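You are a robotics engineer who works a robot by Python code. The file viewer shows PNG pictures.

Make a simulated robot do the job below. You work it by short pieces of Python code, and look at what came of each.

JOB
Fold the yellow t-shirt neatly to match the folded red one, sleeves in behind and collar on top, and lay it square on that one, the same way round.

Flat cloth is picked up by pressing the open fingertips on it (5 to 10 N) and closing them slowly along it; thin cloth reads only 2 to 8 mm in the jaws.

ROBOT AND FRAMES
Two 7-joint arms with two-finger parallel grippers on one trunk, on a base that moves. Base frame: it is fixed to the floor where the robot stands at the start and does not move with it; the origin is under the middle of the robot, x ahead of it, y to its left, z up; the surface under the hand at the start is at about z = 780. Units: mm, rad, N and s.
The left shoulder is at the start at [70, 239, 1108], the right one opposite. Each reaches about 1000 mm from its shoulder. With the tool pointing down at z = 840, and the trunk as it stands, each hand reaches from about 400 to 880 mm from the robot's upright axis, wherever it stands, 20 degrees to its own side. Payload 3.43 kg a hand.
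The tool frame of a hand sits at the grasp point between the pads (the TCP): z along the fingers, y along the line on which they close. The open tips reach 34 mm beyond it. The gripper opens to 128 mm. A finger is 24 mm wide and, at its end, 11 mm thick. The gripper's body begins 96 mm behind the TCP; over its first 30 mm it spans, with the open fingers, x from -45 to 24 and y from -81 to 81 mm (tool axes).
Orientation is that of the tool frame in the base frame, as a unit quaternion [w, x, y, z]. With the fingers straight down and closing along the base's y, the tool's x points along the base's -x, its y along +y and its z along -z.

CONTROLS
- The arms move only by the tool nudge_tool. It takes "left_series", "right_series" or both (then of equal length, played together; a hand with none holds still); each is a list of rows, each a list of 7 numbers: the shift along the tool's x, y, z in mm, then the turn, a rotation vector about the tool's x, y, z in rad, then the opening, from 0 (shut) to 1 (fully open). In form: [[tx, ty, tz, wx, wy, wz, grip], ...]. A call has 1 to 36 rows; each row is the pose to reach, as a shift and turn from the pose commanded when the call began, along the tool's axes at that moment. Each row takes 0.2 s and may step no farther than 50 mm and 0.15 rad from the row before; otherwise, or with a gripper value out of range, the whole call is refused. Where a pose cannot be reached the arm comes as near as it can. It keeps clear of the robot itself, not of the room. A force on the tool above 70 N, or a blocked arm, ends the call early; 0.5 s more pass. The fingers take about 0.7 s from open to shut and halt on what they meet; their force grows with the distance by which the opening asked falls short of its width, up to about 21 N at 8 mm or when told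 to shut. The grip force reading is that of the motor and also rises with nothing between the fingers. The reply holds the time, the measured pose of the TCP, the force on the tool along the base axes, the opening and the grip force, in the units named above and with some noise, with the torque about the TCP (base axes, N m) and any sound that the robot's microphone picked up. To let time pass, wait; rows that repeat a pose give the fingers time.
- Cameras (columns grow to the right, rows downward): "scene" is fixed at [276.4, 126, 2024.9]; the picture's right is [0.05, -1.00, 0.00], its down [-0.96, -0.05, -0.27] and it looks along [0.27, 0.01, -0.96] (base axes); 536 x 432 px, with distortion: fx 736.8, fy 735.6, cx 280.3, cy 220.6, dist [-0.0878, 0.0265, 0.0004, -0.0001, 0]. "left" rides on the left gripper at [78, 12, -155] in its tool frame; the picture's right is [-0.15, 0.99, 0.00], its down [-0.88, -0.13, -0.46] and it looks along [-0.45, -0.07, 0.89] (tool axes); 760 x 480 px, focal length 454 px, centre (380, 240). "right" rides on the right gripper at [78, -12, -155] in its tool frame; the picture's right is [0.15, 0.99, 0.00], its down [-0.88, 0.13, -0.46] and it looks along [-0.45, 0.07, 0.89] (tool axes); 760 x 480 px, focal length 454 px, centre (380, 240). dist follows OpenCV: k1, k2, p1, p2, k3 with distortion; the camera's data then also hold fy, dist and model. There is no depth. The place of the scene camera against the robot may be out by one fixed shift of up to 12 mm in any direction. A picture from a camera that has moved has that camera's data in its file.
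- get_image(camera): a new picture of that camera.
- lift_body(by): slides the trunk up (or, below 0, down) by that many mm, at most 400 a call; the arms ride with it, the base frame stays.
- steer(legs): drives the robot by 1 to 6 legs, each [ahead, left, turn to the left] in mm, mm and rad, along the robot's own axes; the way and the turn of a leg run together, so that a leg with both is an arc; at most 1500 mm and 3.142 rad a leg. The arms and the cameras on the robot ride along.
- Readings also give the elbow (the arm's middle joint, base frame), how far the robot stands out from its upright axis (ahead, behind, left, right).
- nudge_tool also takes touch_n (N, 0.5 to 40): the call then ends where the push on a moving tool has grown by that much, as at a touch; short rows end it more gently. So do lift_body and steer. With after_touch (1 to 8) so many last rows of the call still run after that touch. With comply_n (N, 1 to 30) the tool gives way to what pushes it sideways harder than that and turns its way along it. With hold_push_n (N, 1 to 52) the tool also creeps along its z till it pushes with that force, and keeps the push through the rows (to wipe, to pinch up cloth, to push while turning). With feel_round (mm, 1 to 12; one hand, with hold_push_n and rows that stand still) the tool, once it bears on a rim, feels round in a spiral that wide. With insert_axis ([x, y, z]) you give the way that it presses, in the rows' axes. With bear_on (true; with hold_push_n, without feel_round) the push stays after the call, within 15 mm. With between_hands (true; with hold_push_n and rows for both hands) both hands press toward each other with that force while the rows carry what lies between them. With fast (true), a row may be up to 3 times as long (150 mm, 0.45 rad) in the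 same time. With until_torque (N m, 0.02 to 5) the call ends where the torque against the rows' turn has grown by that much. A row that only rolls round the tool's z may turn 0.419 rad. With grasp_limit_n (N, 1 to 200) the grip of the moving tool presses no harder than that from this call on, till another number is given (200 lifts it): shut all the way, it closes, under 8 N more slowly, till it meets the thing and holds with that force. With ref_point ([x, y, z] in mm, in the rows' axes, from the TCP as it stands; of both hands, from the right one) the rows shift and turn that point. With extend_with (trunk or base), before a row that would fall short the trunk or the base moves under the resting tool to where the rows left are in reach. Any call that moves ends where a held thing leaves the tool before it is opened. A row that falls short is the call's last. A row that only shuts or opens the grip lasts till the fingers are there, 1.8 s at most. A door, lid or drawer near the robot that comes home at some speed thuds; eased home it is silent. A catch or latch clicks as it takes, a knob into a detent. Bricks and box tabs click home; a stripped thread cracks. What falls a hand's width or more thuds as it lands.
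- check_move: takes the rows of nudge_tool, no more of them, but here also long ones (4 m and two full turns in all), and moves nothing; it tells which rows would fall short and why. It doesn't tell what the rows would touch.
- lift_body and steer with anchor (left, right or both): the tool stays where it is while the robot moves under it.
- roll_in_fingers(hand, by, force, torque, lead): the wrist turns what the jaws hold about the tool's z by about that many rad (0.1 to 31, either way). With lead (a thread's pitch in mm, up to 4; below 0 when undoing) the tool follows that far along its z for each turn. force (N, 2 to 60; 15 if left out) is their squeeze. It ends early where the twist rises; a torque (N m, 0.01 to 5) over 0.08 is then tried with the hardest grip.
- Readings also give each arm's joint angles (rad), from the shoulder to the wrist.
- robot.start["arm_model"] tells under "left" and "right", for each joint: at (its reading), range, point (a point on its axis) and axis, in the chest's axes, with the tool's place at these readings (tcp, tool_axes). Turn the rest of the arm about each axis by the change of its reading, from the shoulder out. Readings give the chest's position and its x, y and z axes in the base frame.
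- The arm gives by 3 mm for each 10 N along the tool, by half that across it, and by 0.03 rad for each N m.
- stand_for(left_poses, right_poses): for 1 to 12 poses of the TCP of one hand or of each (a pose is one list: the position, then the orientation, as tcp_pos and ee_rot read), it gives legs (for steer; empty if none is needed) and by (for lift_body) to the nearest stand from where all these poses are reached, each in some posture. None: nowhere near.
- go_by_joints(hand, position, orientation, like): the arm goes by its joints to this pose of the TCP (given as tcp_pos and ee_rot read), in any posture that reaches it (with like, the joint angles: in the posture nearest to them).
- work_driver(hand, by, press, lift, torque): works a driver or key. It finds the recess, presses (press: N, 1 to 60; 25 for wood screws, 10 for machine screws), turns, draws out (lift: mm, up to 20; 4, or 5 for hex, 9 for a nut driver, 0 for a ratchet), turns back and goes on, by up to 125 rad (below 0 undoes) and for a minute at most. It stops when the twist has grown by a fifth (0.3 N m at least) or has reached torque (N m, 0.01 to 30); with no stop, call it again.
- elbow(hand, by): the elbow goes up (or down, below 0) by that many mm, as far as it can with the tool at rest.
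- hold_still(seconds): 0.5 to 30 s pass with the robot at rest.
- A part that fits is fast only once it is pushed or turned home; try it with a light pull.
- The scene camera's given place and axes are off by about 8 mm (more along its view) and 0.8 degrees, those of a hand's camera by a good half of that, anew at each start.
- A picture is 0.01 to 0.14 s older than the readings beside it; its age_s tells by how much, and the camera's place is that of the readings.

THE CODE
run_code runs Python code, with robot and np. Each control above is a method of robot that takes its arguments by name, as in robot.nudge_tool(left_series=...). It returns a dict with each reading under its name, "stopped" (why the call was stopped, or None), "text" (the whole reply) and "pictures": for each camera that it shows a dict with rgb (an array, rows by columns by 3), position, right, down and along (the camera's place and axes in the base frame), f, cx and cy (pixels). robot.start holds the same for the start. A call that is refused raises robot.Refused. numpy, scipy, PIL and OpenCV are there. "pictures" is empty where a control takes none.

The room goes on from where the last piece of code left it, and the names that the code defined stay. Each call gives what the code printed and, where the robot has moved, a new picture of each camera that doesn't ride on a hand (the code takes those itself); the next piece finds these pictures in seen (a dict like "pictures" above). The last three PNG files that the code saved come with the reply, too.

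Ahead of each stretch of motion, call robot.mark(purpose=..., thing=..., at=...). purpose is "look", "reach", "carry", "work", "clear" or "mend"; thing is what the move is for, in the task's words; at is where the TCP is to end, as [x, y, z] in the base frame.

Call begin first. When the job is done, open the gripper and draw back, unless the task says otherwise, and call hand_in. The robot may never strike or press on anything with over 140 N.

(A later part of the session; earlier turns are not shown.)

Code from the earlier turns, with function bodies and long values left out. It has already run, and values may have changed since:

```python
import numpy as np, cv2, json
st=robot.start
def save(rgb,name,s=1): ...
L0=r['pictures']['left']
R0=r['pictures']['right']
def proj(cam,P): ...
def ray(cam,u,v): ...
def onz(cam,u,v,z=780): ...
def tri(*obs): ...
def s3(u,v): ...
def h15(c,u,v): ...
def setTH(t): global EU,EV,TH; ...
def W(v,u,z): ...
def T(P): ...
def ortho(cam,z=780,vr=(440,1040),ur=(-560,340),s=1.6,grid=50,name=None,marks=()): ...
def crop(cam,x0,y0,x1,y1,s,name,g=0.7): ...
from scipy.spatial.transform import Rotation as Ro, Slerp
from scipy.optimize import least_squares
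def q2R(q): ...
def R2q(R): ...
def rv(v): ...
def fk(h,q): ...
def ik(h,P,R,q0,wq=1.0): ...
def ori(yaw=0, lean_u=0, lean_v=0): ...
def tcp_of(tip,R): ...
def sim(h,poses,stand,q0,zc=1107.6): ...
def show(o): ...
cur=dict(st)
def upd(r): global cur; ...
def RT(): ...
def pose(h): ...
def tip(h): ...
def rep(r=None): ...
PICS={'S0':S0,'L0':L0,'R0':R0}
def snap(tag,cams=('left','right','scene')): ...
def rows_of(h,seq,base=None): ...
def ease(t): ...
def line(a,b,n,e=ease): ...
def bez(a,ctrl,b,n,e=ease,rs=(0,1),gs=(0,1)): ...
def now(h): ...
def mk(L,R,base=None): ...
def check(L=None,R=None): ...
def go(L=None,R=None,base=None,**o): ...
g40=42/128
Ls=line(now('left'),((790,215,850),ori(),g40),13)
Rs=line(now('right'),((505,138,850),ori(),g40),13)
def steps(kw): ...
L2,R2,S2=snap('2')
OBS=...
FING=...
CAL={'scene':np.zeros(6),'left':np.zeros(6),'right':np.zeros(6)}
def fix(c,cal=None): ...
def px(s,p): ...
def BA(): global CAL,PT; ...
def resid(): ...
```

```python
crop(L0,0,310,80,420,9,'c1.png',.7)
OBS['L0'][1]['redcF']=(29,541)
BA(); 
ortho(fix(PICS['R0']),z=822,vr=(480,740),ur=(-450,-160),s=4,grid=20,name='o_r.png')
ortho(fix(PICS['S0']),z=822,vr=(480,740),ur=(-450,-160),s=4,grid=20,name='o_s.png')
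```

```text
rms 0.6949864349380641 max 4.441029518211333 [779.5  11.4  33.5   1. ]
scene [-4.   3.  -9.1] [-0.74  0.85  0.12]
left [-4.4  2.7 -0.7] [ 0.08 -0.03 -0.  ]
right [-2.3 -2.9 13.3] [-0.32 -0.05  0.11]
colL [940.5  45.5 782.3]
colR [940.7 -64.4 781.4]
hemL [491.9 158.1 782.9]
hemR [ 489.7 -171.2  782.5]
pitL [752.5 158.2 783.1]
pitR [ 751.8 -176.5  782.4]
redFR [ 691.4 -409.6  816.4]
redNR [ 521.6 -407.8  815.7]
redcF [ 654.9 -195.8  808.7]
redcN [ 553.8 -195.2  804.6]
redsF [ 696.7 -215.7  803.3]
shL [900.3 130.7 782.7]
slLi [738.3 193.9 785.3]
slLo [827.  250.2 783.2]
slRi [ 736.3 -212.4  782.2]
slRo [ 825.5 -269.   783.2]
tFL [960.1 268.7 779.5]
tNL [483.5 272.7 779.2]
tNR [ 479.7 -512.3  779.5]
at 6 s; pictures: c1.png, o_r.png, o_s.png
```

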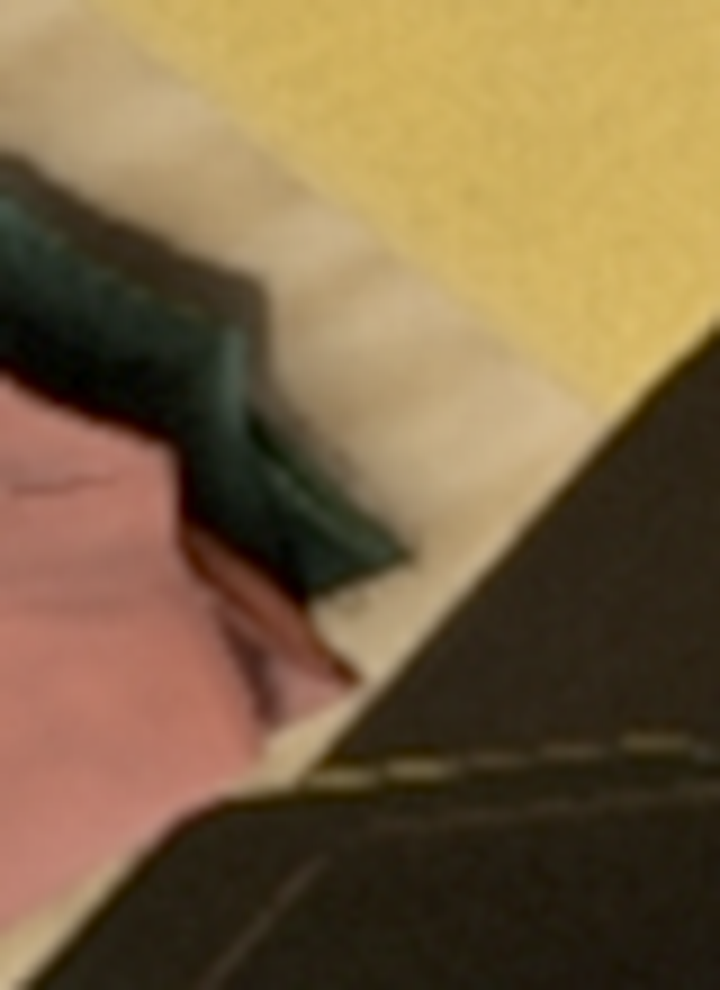

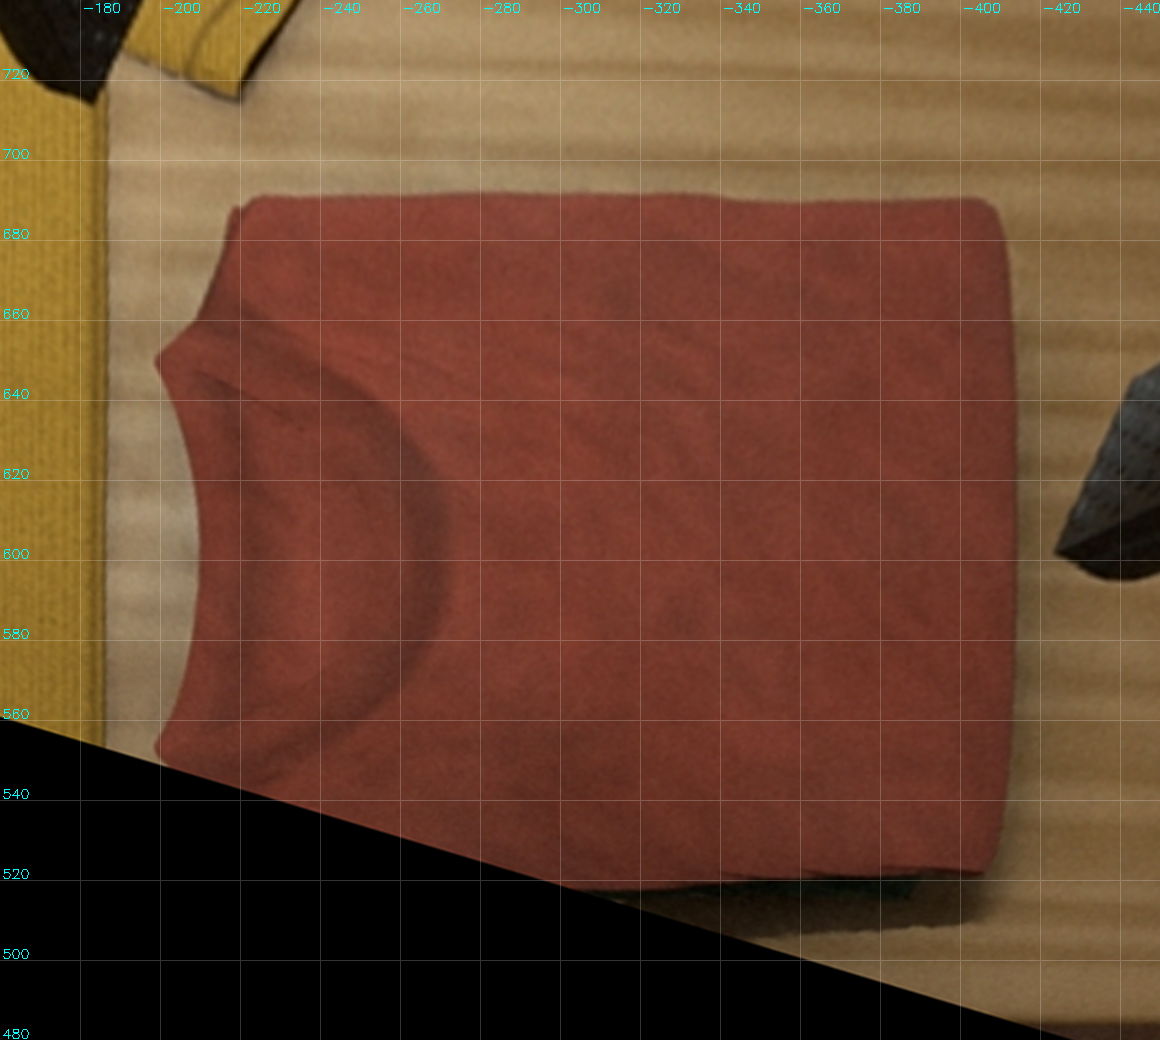

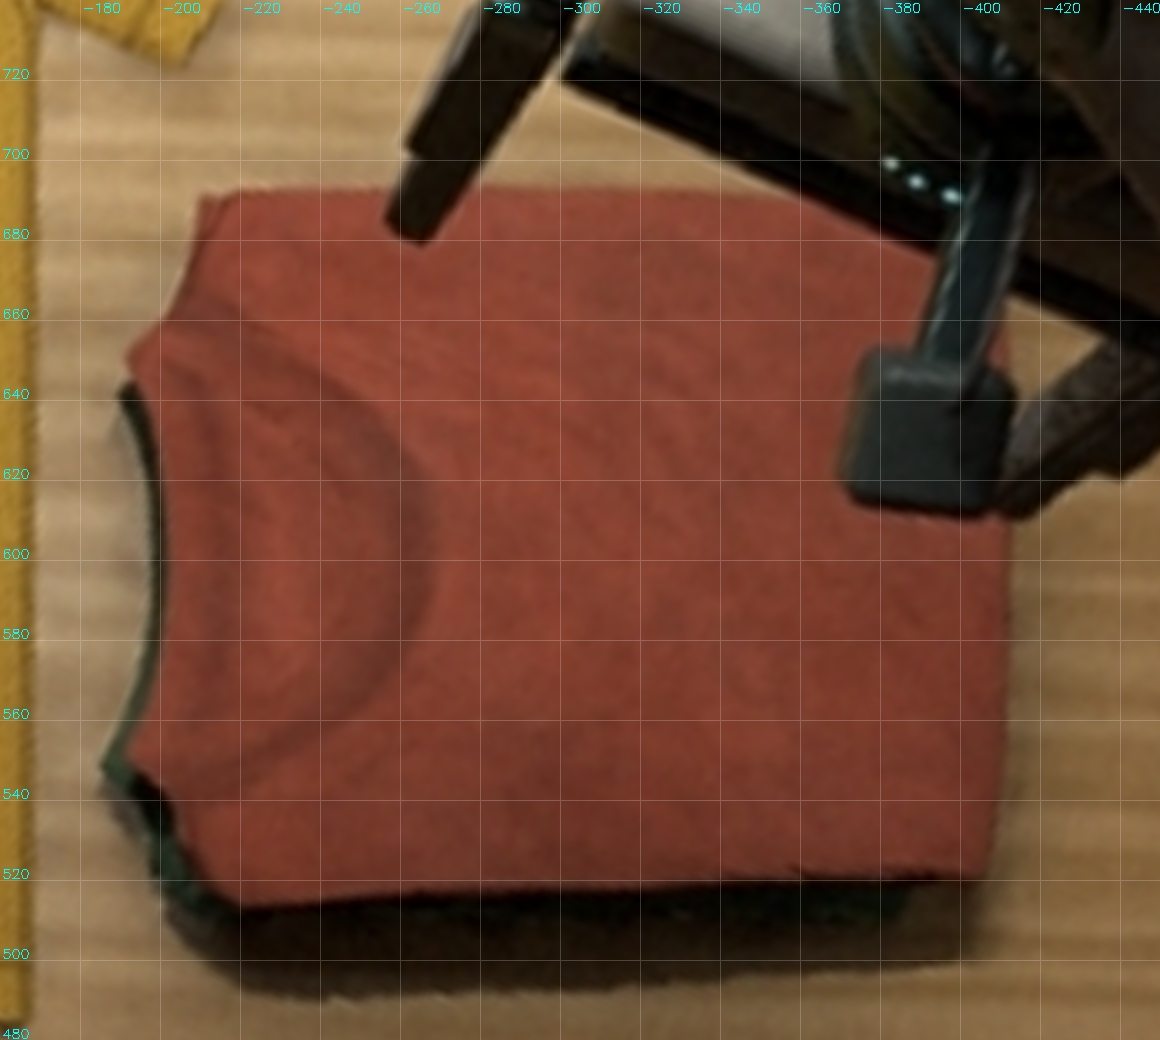

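```python
setTH(np.radians(24.7))
for n in PT: print(n,T(PT[n]).round(1),end='; ')
print()
UC=-4.2
robot.mark(purpose='reach',thing='yellow t-shirt, left sleeve and hem corner',at=W(790,204,815).tolist())
Ls=bez(now('left'),[(790,204,820)],((790,204,785),ori(),g40),5)
Rs=bez(now('right'),[(507,134,820)],((507,134,785),ori(),g40),5)
r=go(Ls,Rs)
L3,R3=snap('3',('left','right'))
save(L3['rgb'],'l.png',1.5);save(R3['rgb'],'r.png',1.5)
```

```text
colL [940.3  50.5 782.3]; colR [941.  -59.5 781.4]; hemL [491.1 160.6 782.9]; hemR [ 490.6 -168.7  782.5]; pitL [751.6 162.1 783.1]; pitR [ 752.7 -172.6  782.4]; redFR [ 693.6 -406.   816.4]; redNR [ 523.8 -405.1  815.7]; redcF [ 655.9 -192.3  808.7]; redcN [ 554.8 -192.3  804.6]; redsF [ 697.9 -212.1  803.3]; shL [899.6 135.4 782.7]; slLi [737.3 197.8 785.3]; slLo [825.7 254.5 783.2]; slRi [ 737.4 -208.5  782.2]; slRo [ 826.9 -264.7  783.2]; tFL [958.7 273.7 779.5]; tNL [482.1 275.2 779.2]; tNR [ 482.4 -509.8  779.5]; 
stopped: None t 7.6
left tip [789.8 203.4 785.5] z [ 0. -0. -1.] y [-0.  1. -0.] F [-0.6  0.4  0.7] w 42.2 g 0.0 q [ 1.81  0.54 -2.1   1.53  1.8  -1.17  0.9 ]
right tip [507.  133.6 785. ] z [ 0. -0. -1.] y [-0.  1. -0.] F [-0.  -0.8  0.1] w 42.2 g 0.0 q [ 1.65 -0.08 -1.78  1.93 -1.58  1.35 -1.14]
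base [111.0, 42.0, 0.431] chest [112.0, 47.1, 1107.3]
["left joints allow a turn about the tool's z of: [3.84, -2.269]", "right joints allow a turn about the tool's z of: [4.014, -1.745]"]
at 8 s; pictures: scene, l.png, r.png
```

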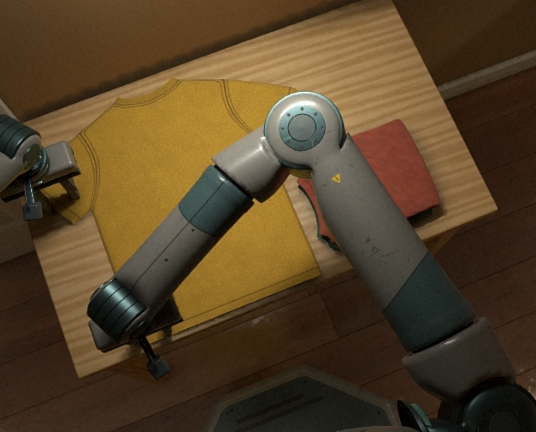

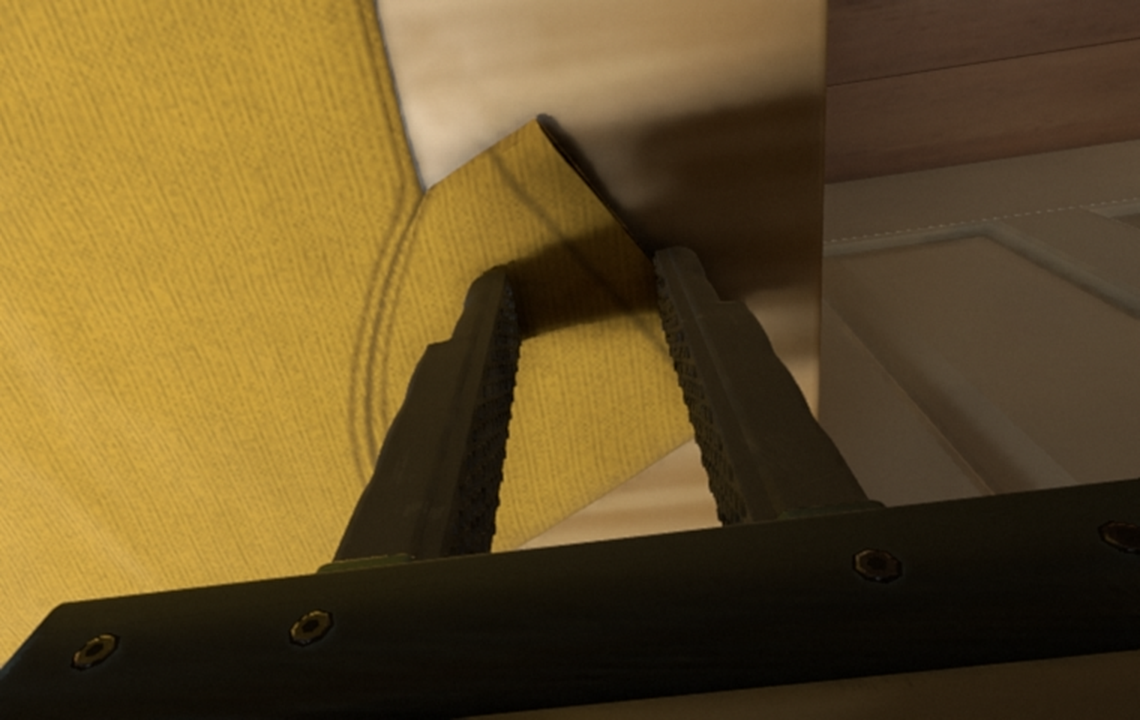

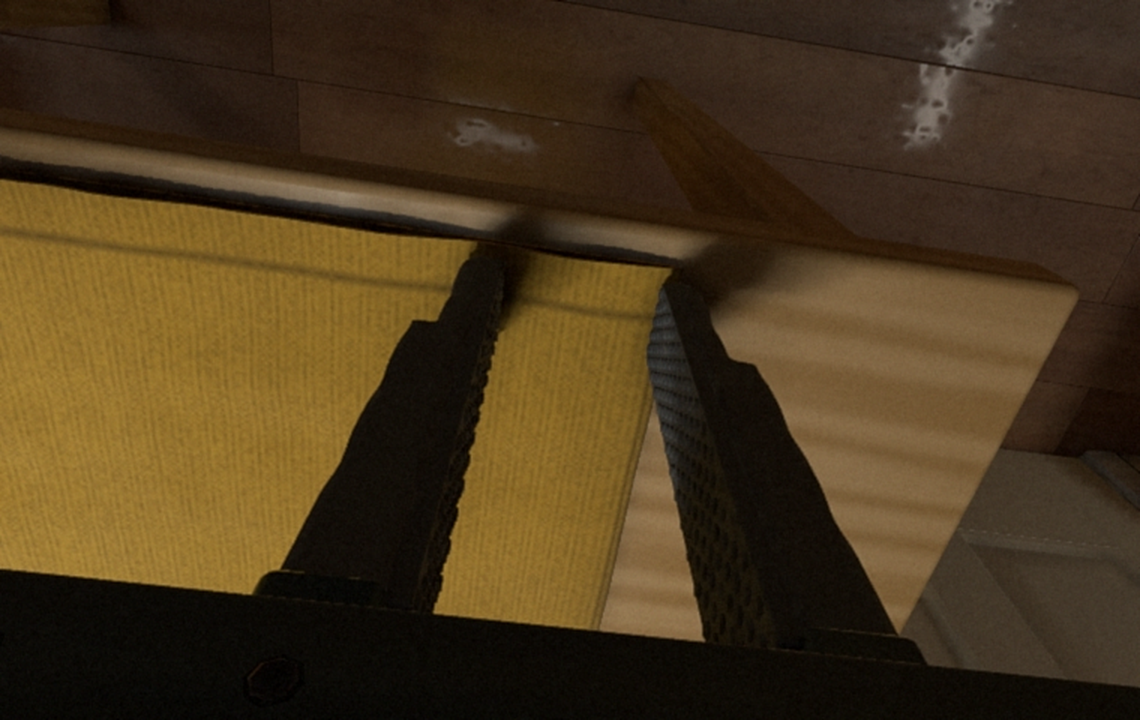

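```python
def pinch_seq(h,dirv,w0,pre=(0,0,0),nstill=5,ws=(37,32,27,22,17,12,0,0,0),keep=1.0,wend=6):
    t0,R,g=now(h); t0=t0+np.array(pre,float); s=[(t0,R,g)]*nstill
    for w in ws:
        s.append((t0+np.array(dirv,float)*keep*(w0-max(w,wend))/2,R,w/128))
    return s
Ls=pinch_seq('left',(0,-1,0),42,pre=(0,-2,-1)); Rs=pinch_seq('right',(0,-1,0),42,pre=(0,-2,-1))
r=go(Ls,Rs,hold_push_n=7)
L4,R4,S4=snap('4')
save(L4['rgb'],'l.png',1.5);save(R4['rgb'],'r.png',1.5)
```

```text
stopped: None t 10.5
left tip [790.5 185.1 782.3] z [ 0.  0. -1.] y [-0.01  1.    0.  ] F [-0.7  2.3  7.5] w 4.3 g 7.2 q [ 1.79  0.5  -2.09  1.52  1.79 -1.17  0.93]
right tip [506.7 114.5 782.6] z [ 0. -0. -1.] y [-0.  1. -0.] F [0.2 2.2 6.7] w 4.6 g 5.9 q [ 1.64 -0.04 -1.78  1.98 -1.6   1.34 -1.13]
base [111.0, 42.0, 0.431] chest [111.0, 46.6, 1107.3]
["left joints allow a turn about the tool's z of: [3.84, -2.269]", "right joints allow a turn about the tool's z of: [4.189, -1.745]"]
at 11 s; pictures: scene, l.png, r.png
```

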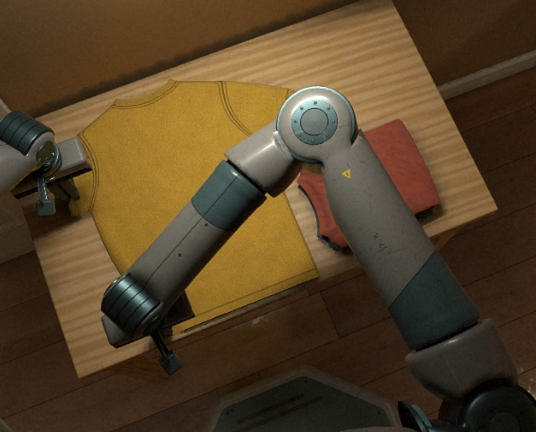

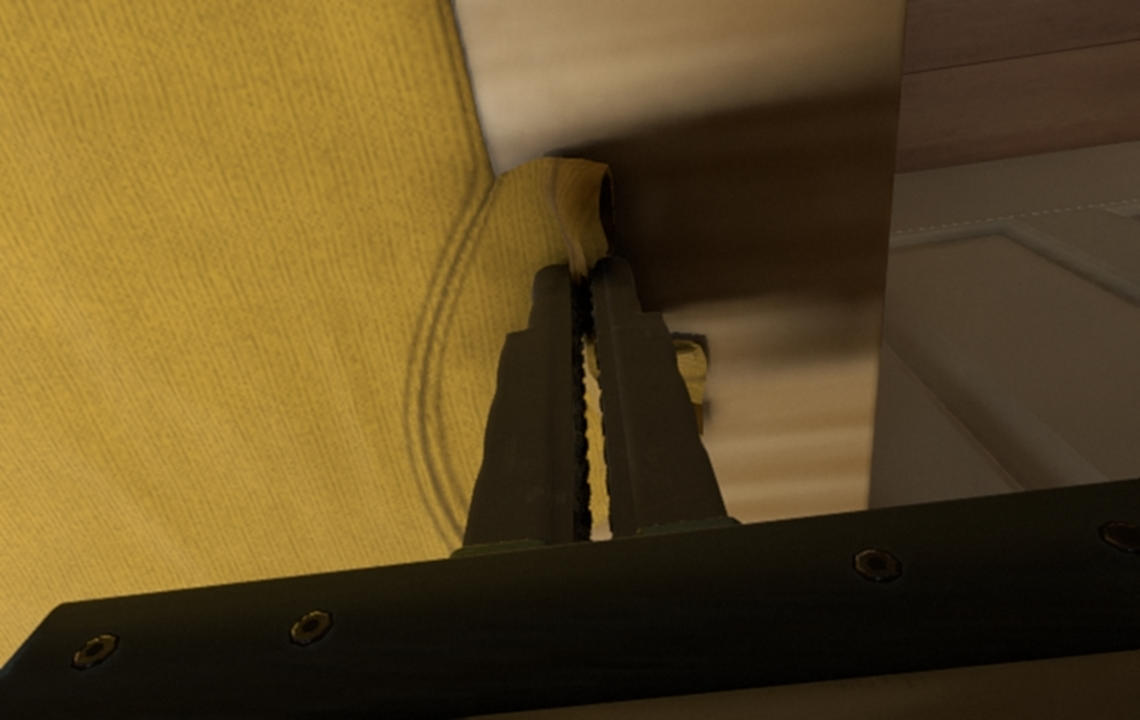

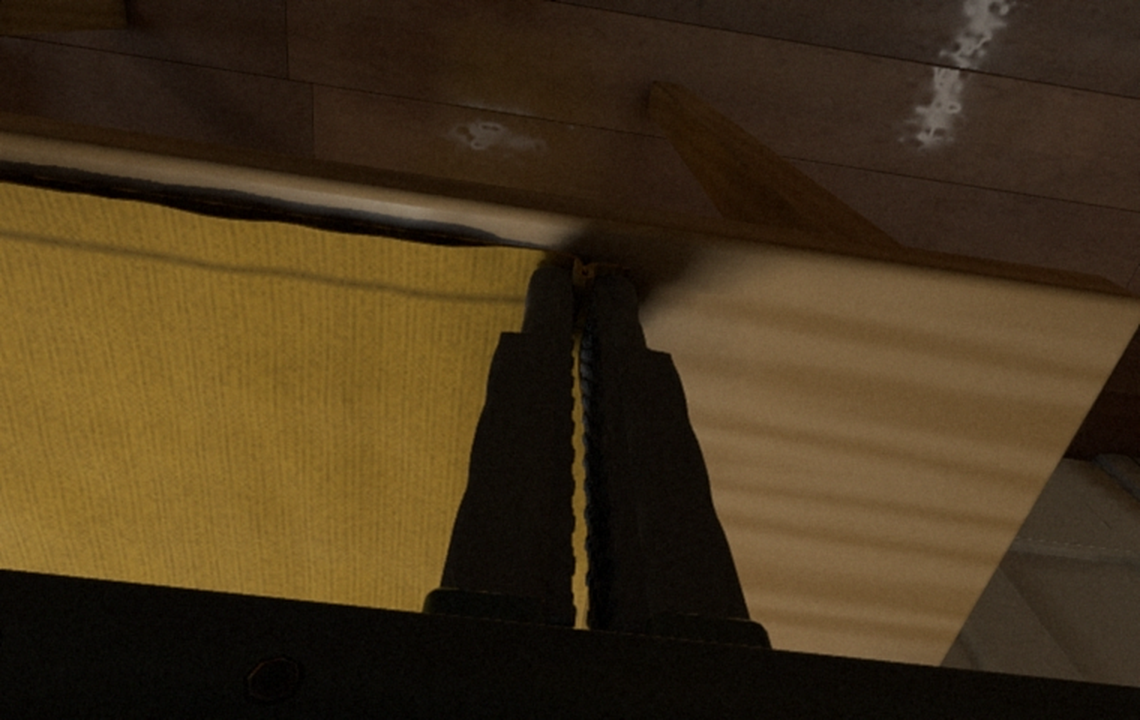

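```python
ortho(fix(S4),z=783,name='o_s.png',ur=(-320,320),vr=(440,1000),s=2,marks=[T(PT[n])[:2] for n in PT if not n.startswith('red')])
ortho(fix(L4),z=783,vr=(680,960),ur=(-40,320),s=3,grid=20,name='o_l.png',marks=[T(PT[n])[:2] for n in PT if not n.startswith('red')])
```

```text
at 11 s; pictures: o_s.png, o_l.png
```

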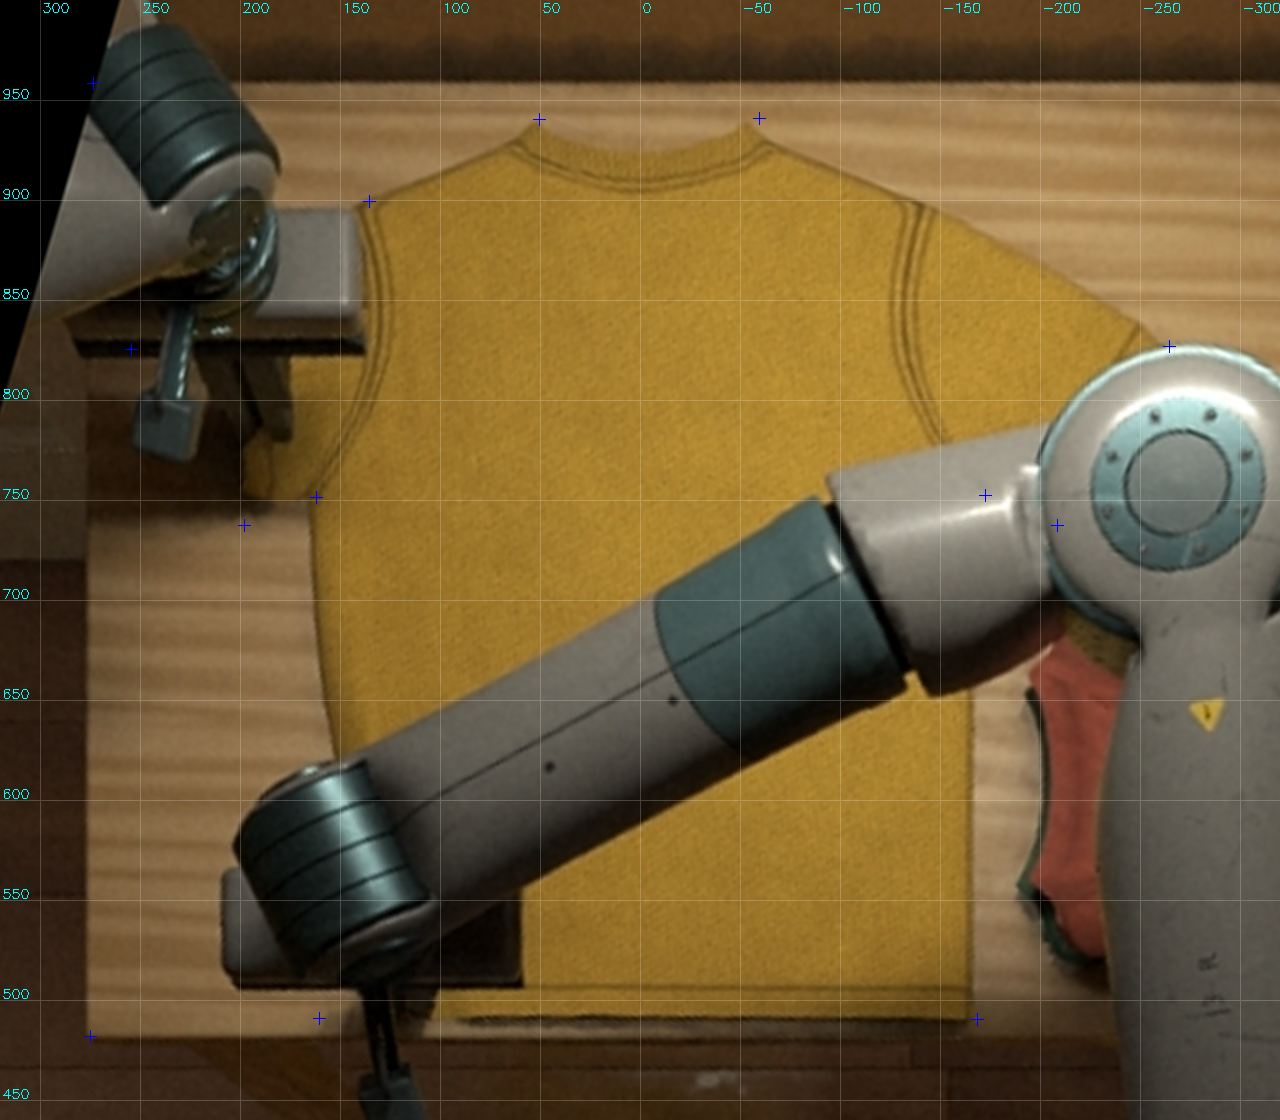

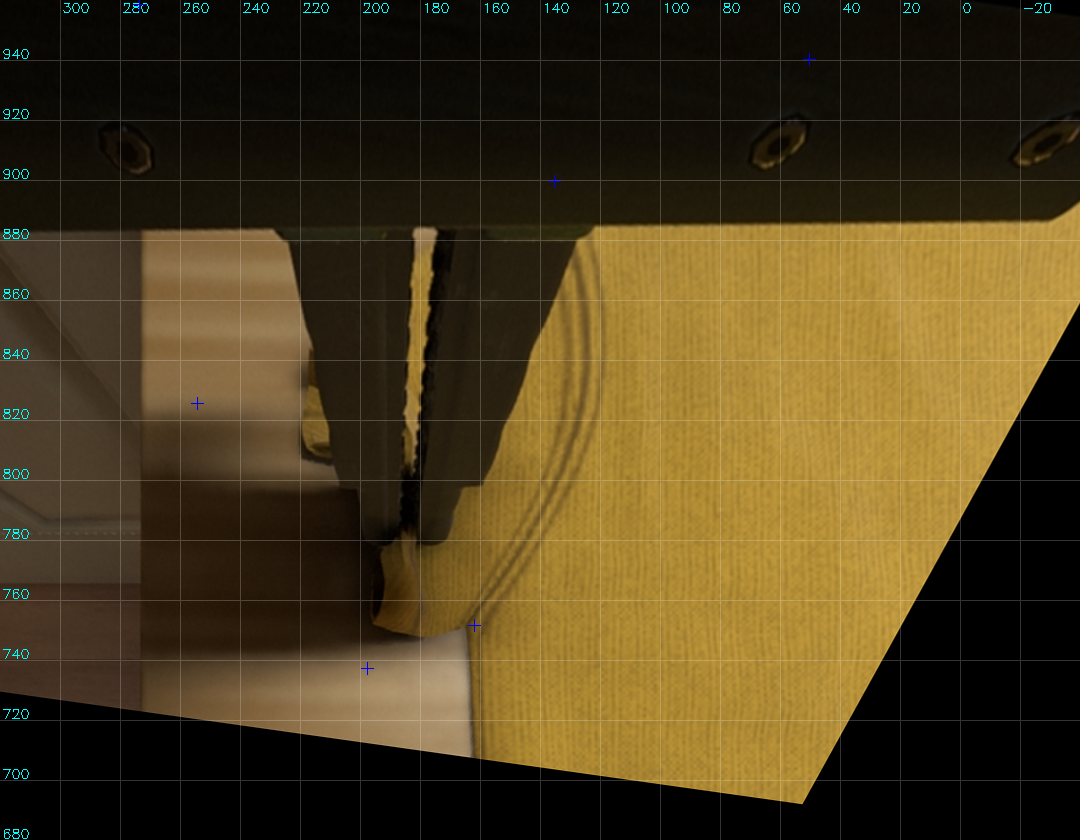

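```python
def arc(h,end,Rend,peak,n,g=0,rs=(0.1,0.95),e=ease):
    t0,R0_,_=now(h); end=np.array(end,float); sl=Slerp([0,1],Ro.from_matrix([R0_,Rend])); out=[]
    for i in range(1,n+1):
        t=e(i/n); x=0.5*t+0.5*(1-np.cos(np.pi*t))/2
        p=t0*(1-x)+end*x; p[2]+=peak*4*x*(1-x)
        out.append((p,sl(float(np.clip((t-rs[0])/(rs[1]-rs[0]),0,1))).as_matrix(),g))
    return out
Ls=arc('left',(790,-3,796),ori(0,-30),80,20); Rs=arc('right',(507,64,796),ori(0,-50),20,20)
c=check(Ls,Rs)
print([tuple(s[0].round()[1:].tolist()) for s in Ls]);print([tuple(s[0].round()[1:].tolist()) for s in Rs])
```

```text
left_series 20 max step 18.3 0.04
right_series 20 max step 6.5 0.067
CHECK: every row is in reach
[(183.0, 787.0), (179.0, 793.0), (174.0, 801.0), (167.0, 811.0), (158.0, 823.0), (148.0, 836.0), (136.0, 848.0), (122.0, 858.0), (107.0, 866.0), (91.0, 869.0), (75.0, 868.0), (60.0, 863.0), (47.0, 854.0), (34.0, 844.0), (24.0, 833.0), (15.0, 822.0), (8.0, 813.0), (3.0, 806.0), (-1.0, 800.0), (-3.0, 796.0)]
[(114.0, 784.0), (113.0, 786.0), (111.0, 788.0), (110.0, 791.0), (107.0, 794.0), (104.0, 798.0), (101.0, 802.0), (97.0, 805.0), (93.0, 808.0), (89.0, 809.0), (85.0, 810.0), (81.0, 809.0), (77.0, 808.0), (74.0, 806.0), (71.0, 804.0), (69.0, 802.0), (67.0, 800.0), (66.0, 798.0), (65.0, 797.0), (64.0, 796.0)]
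at 11 s; pictures: scene
```

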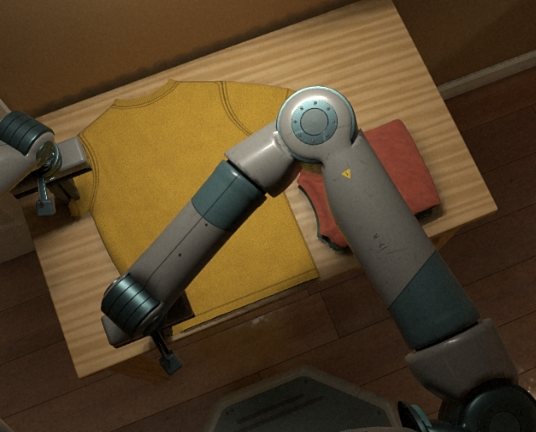

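```python
def cmdbase():
    b={}
    for h in('left','right'):
        p,R=pose(h); F=R.T@(RT()@np.array(cur[h+'_contact_force']))
        b[h]=(p-R@(F*np.array([.15,.15,.3])),R) if np.linalg.norm(F)>2.5 else (p,R)
    return b
robot.mark(purpose='work',thing='fold the left side and sleeve of the yellow t-shirt in',at=W(790,-20,825).tolist())
r=go(Ls,Rs,base=cmdbase())
L5,R5,S5=snap('5')
save(L5['rgb'],'l.png',1.5);save(R5['rgb'],'r.png',1.5)
ortho(fix(S5),z=786,name='o_s.png',ur=(-320,320),vr=(440,1000),s=2)
```

```text
stopped: None t 16.1
left tip [789.5  -4.1 794.6] z [-0.    0.5  -0.87] y [0.   0.87 0.5 ] F [-1.2  0.5  0.4] w 4.0 g 5.8 q [ 1.71 -0.2  -2.13  0.98  1.78 -1.64  1.08]
right tip [507.4  63.2 795.1] z [ 0.    0.77 -0.64] y [0.   0.64 0.77] F [-1.9 -2.7 -0.6] w 4.3 g 5.7 q [ 1.26  0.65 -1.69  2.37 -2.18  0.68 -1.3 ]
base [111.0, 42.0, 0.431] chest [113.1, 44.4, 1106.7]
["left joints allow a turn about the tool's z of: [4.014, -1.92]", "right joints allow a turn about the tool's z of: [5.061, -2.443]"]
at 16 s; pictures: scene, l.png, r.png, o_s.png
```

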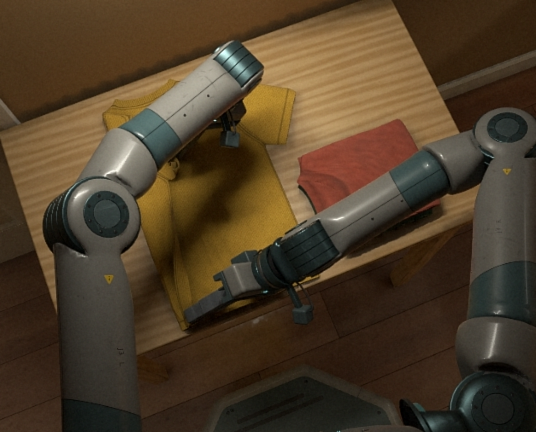

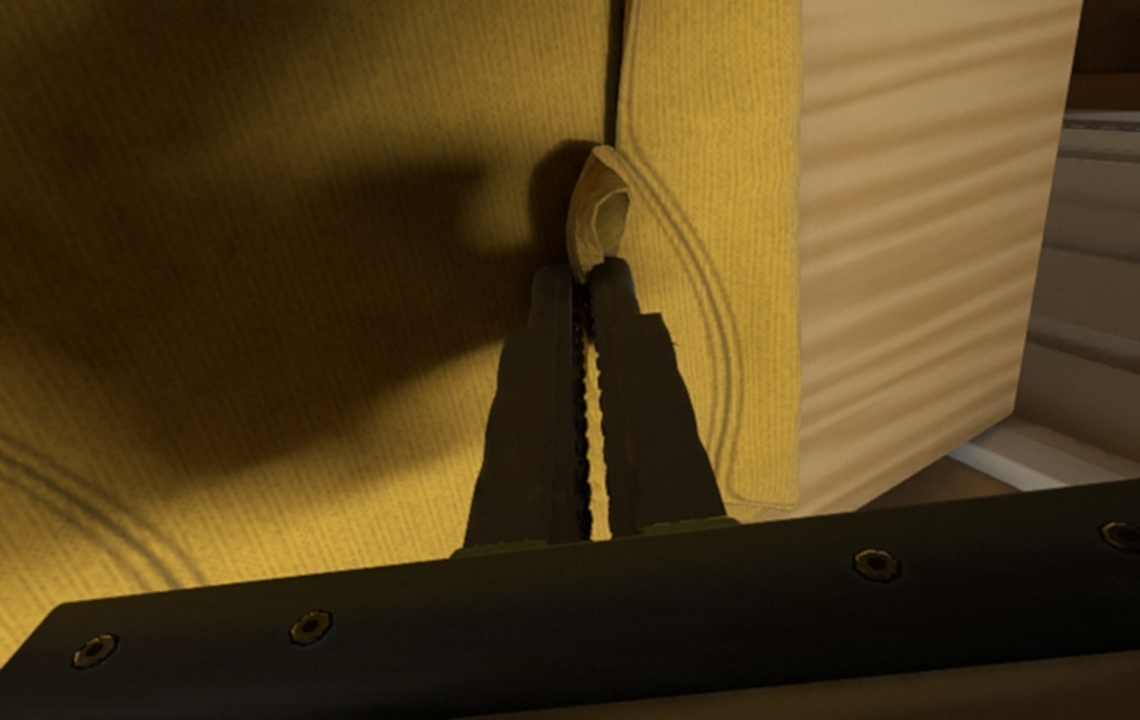

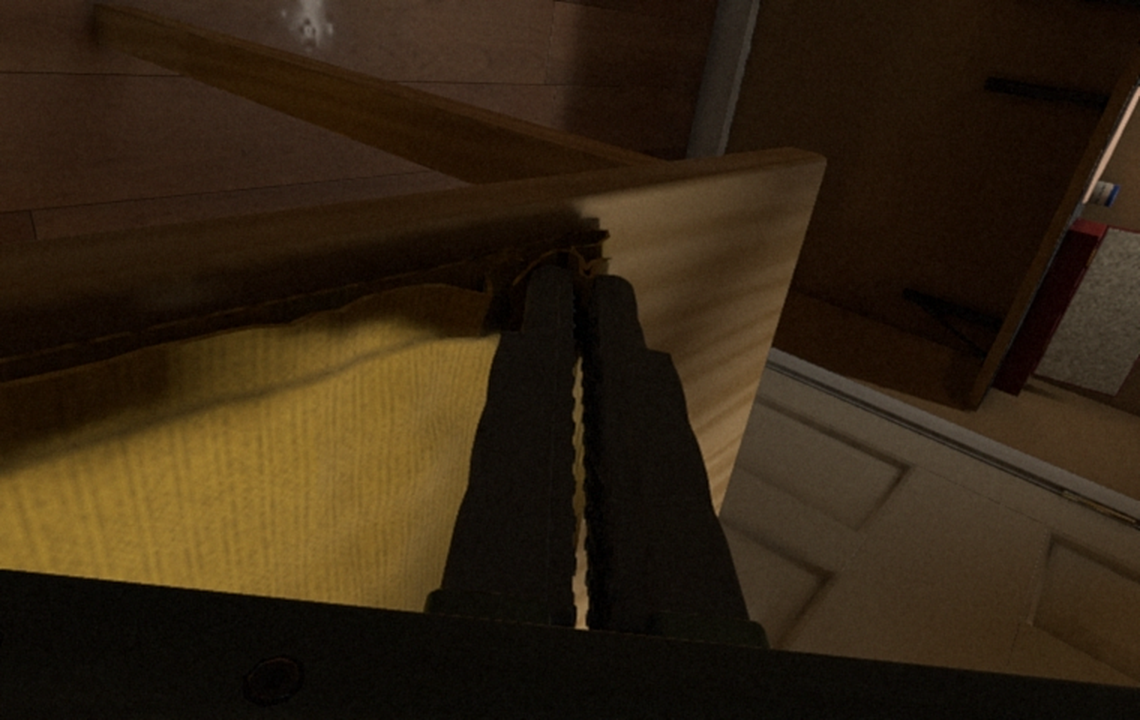

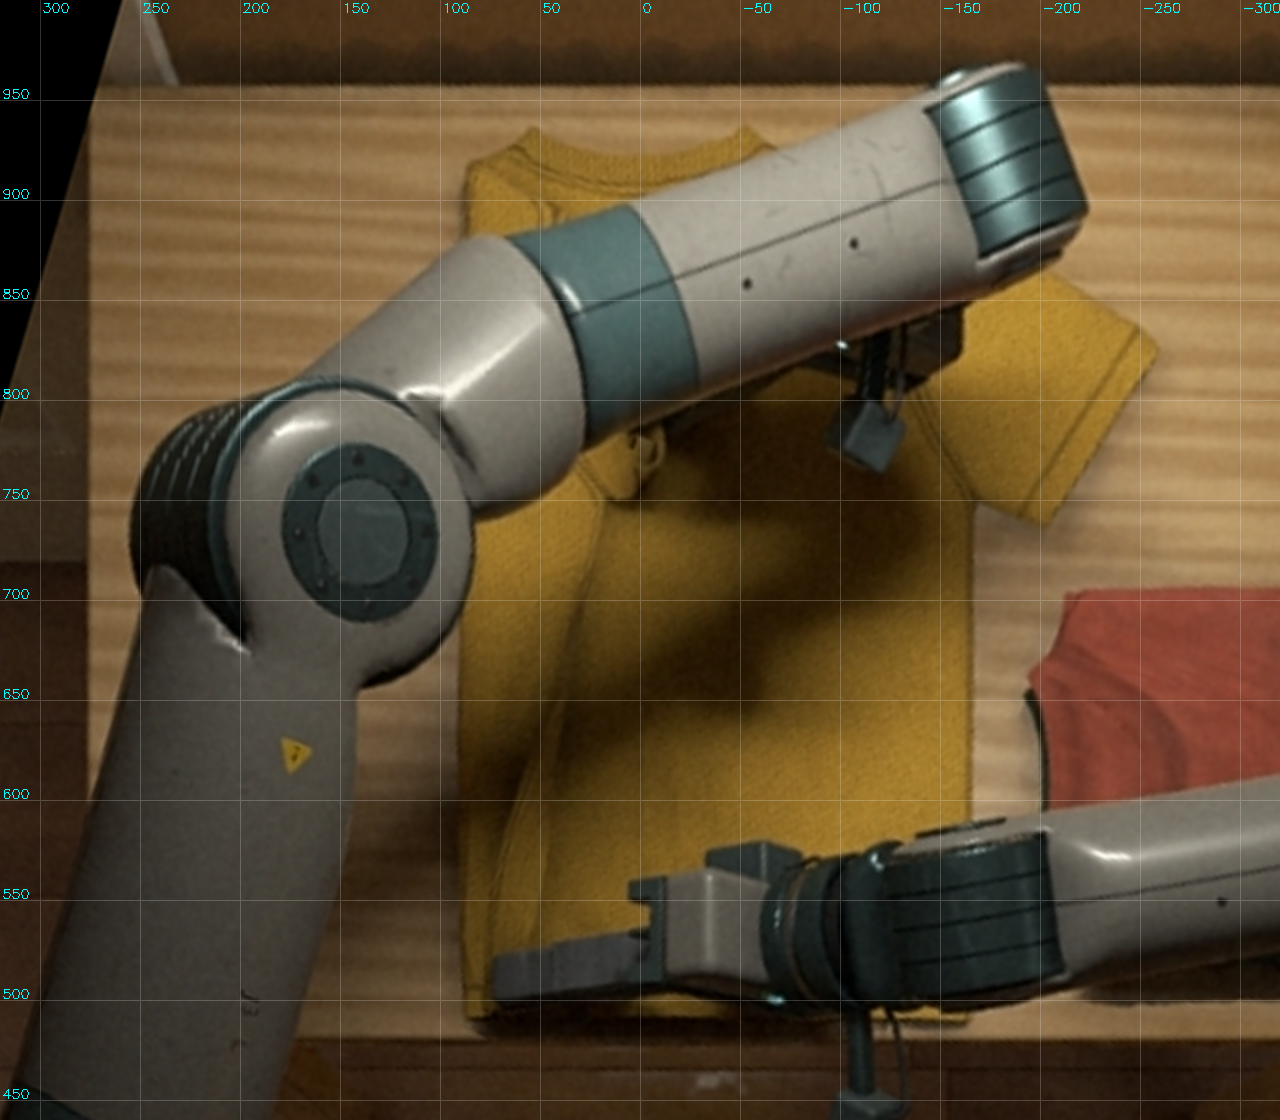

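```python
crop(R5,230,100,480,300,5,'c1.png',.4); crop(R4,260,120,480,280,5,'c2.png',.4); crop(L5,330,60,480,240,6,'c3.png',.6)
```

```text
at 16 s; pictures: c1.png, c2.png, c3.png
```

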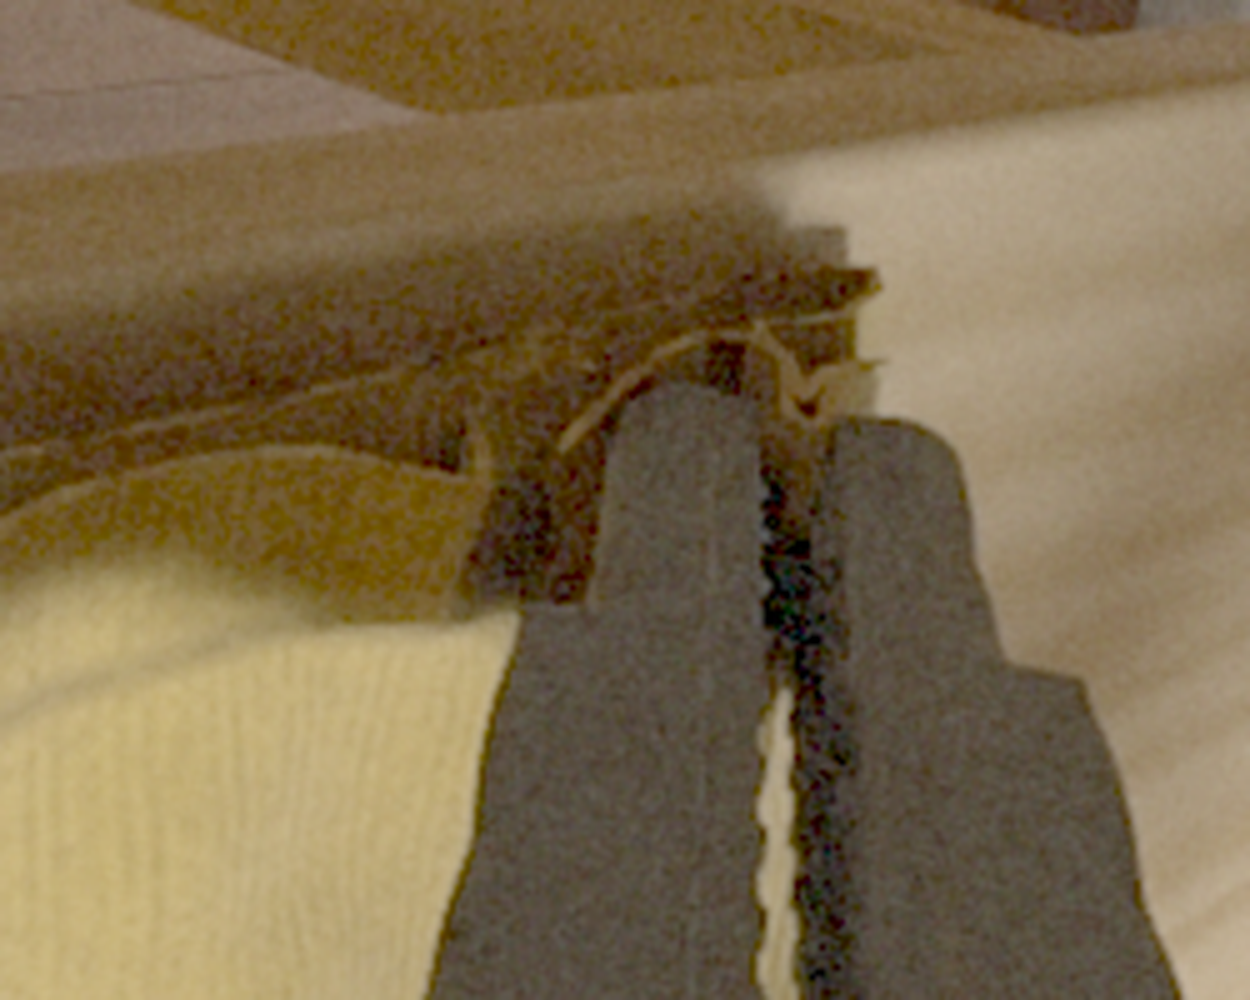

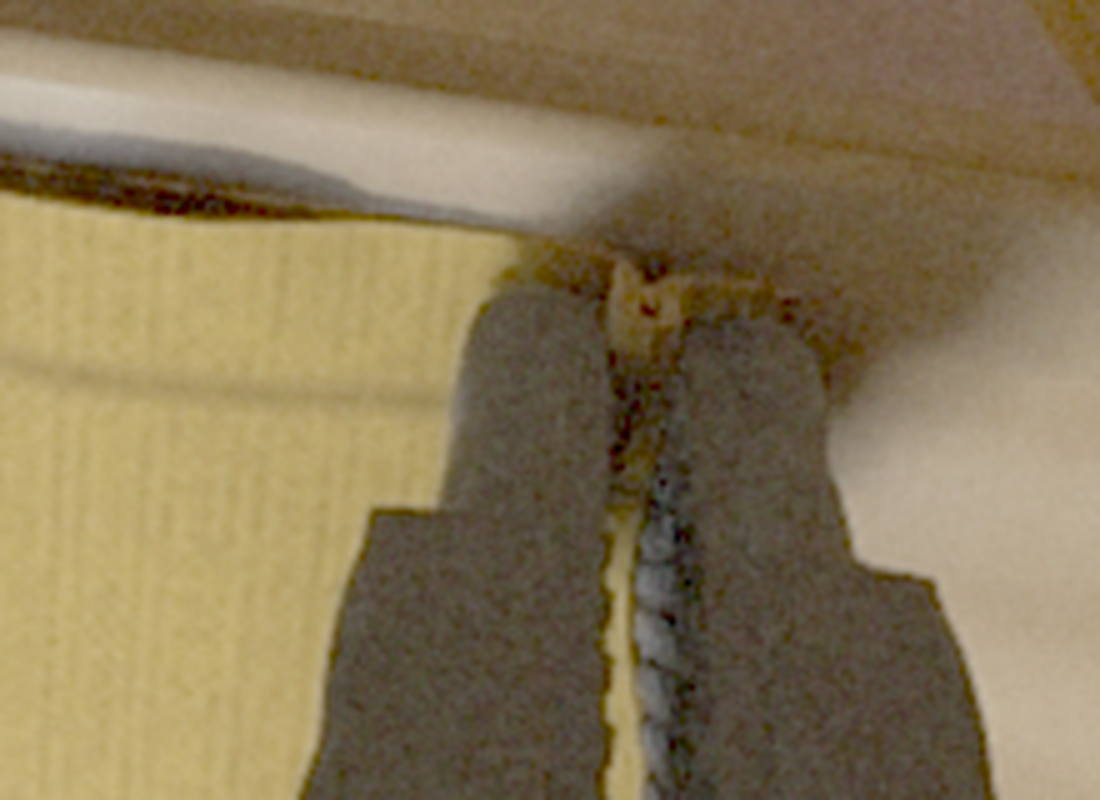

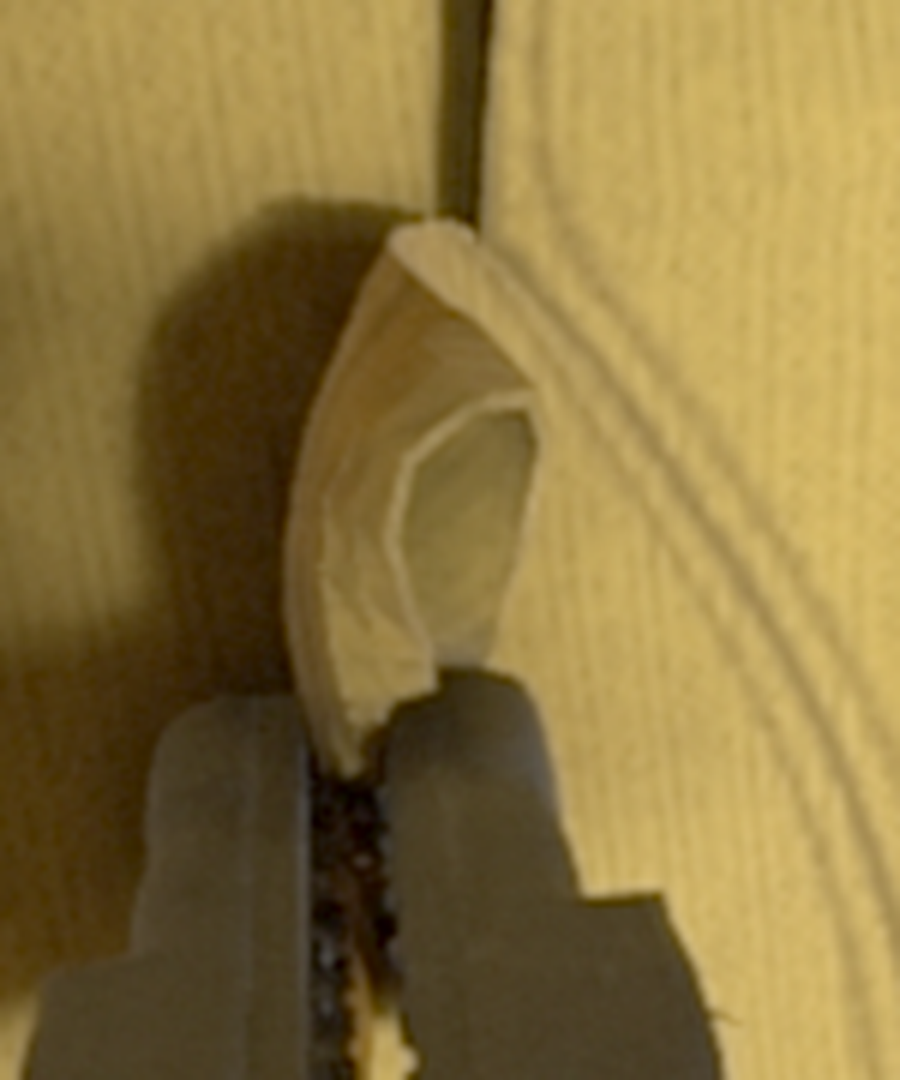

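```python
def release(h,up,w=30,back=55,extra=(0,0,0),n2=4,Rend=None,wend=None):
    t0,R,_=now(h); y=R[:,1]*(1 if R[:,1]@np.array(up,float)>0 else -1); s=[]
    s.append((t0+y*3,R,0))
    s.append((t0+y*(w-4)/4+y*2,R,(w/2)/128))
    s.append((t0+y*(w-4)/2-R[:,2]*2,R,w/128))
    s.append((t0+y*(w-4)/2-R[:,2]*7,R,w/128))
    s+=line(s[-1],(s[-1][0]-R[:,2]*back+np.array(extra,float),R if Rend is None else Rend,(wend or w)/128),n2,e=lambda t:t*(0.6+0.4*t))
    return s
Ls=release('left',(0,1,1),w=36,back=60,extra=(0,-5,0),Rend=ori(0,-22),wend=42); Rs=release('right',(0,1,1),w=36,back=70,Rend=ori(0,-42),wend=42)
robot.mark(purpose='clear',thing='left flap of the yellow t-shirt',at=W(*tcp_of(Ls[-1][0],Ls[-1][1])).tolist())
c=check(Ls,Rs)
if 'every row' in c['text']:
    r=go(Ls,Rs)
    L6,R6,S6=snap('6')
    save(L6['rgb'],'l.png',1.5);crop(R6,0,0,760,480,1.5,'r.png',.55)
    ortho(fix(S6),z=786,name='o_s.png',ur=(-320,320),vr=(440,1000),s=2)
```

```text
left_series 8 max step 20.1 0.046
right_series 8 max step 22.6 0.046
CHECK: every row is in reach
stopped: None t 18.2
left tip [789.9 -28.7 860.4] z [-0.    0.37 -0.93] y [-0.    0.93  0.37] F [-0.5  0.2  0.1] w 42.2 g 0.1 q [ 1.81 -0.14 -2.03  1.03  1.86 -1.63  1.08]
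right tip [506.7  14.7 856.2] z [-0.01  0.67 -0.74] y [0.   0.74 0.67] F [-1.4 -1.1 -2. ] w 42.9 g 0.0 q [ 1.52  0.71 -1.68  2.45 -1.87  0.8  -1.33]
base [111.0, 42.0, 0.431] chest [113.2, 44.5, 1107.4]
["left joints allow a turn about the tool's z of: [4.014, -2.094]", "right joints allow a turn about the tool's z of: [4.538, -2.793]"]
at 18 s; pictures: scene, l.png, r.png, o_s.png
```

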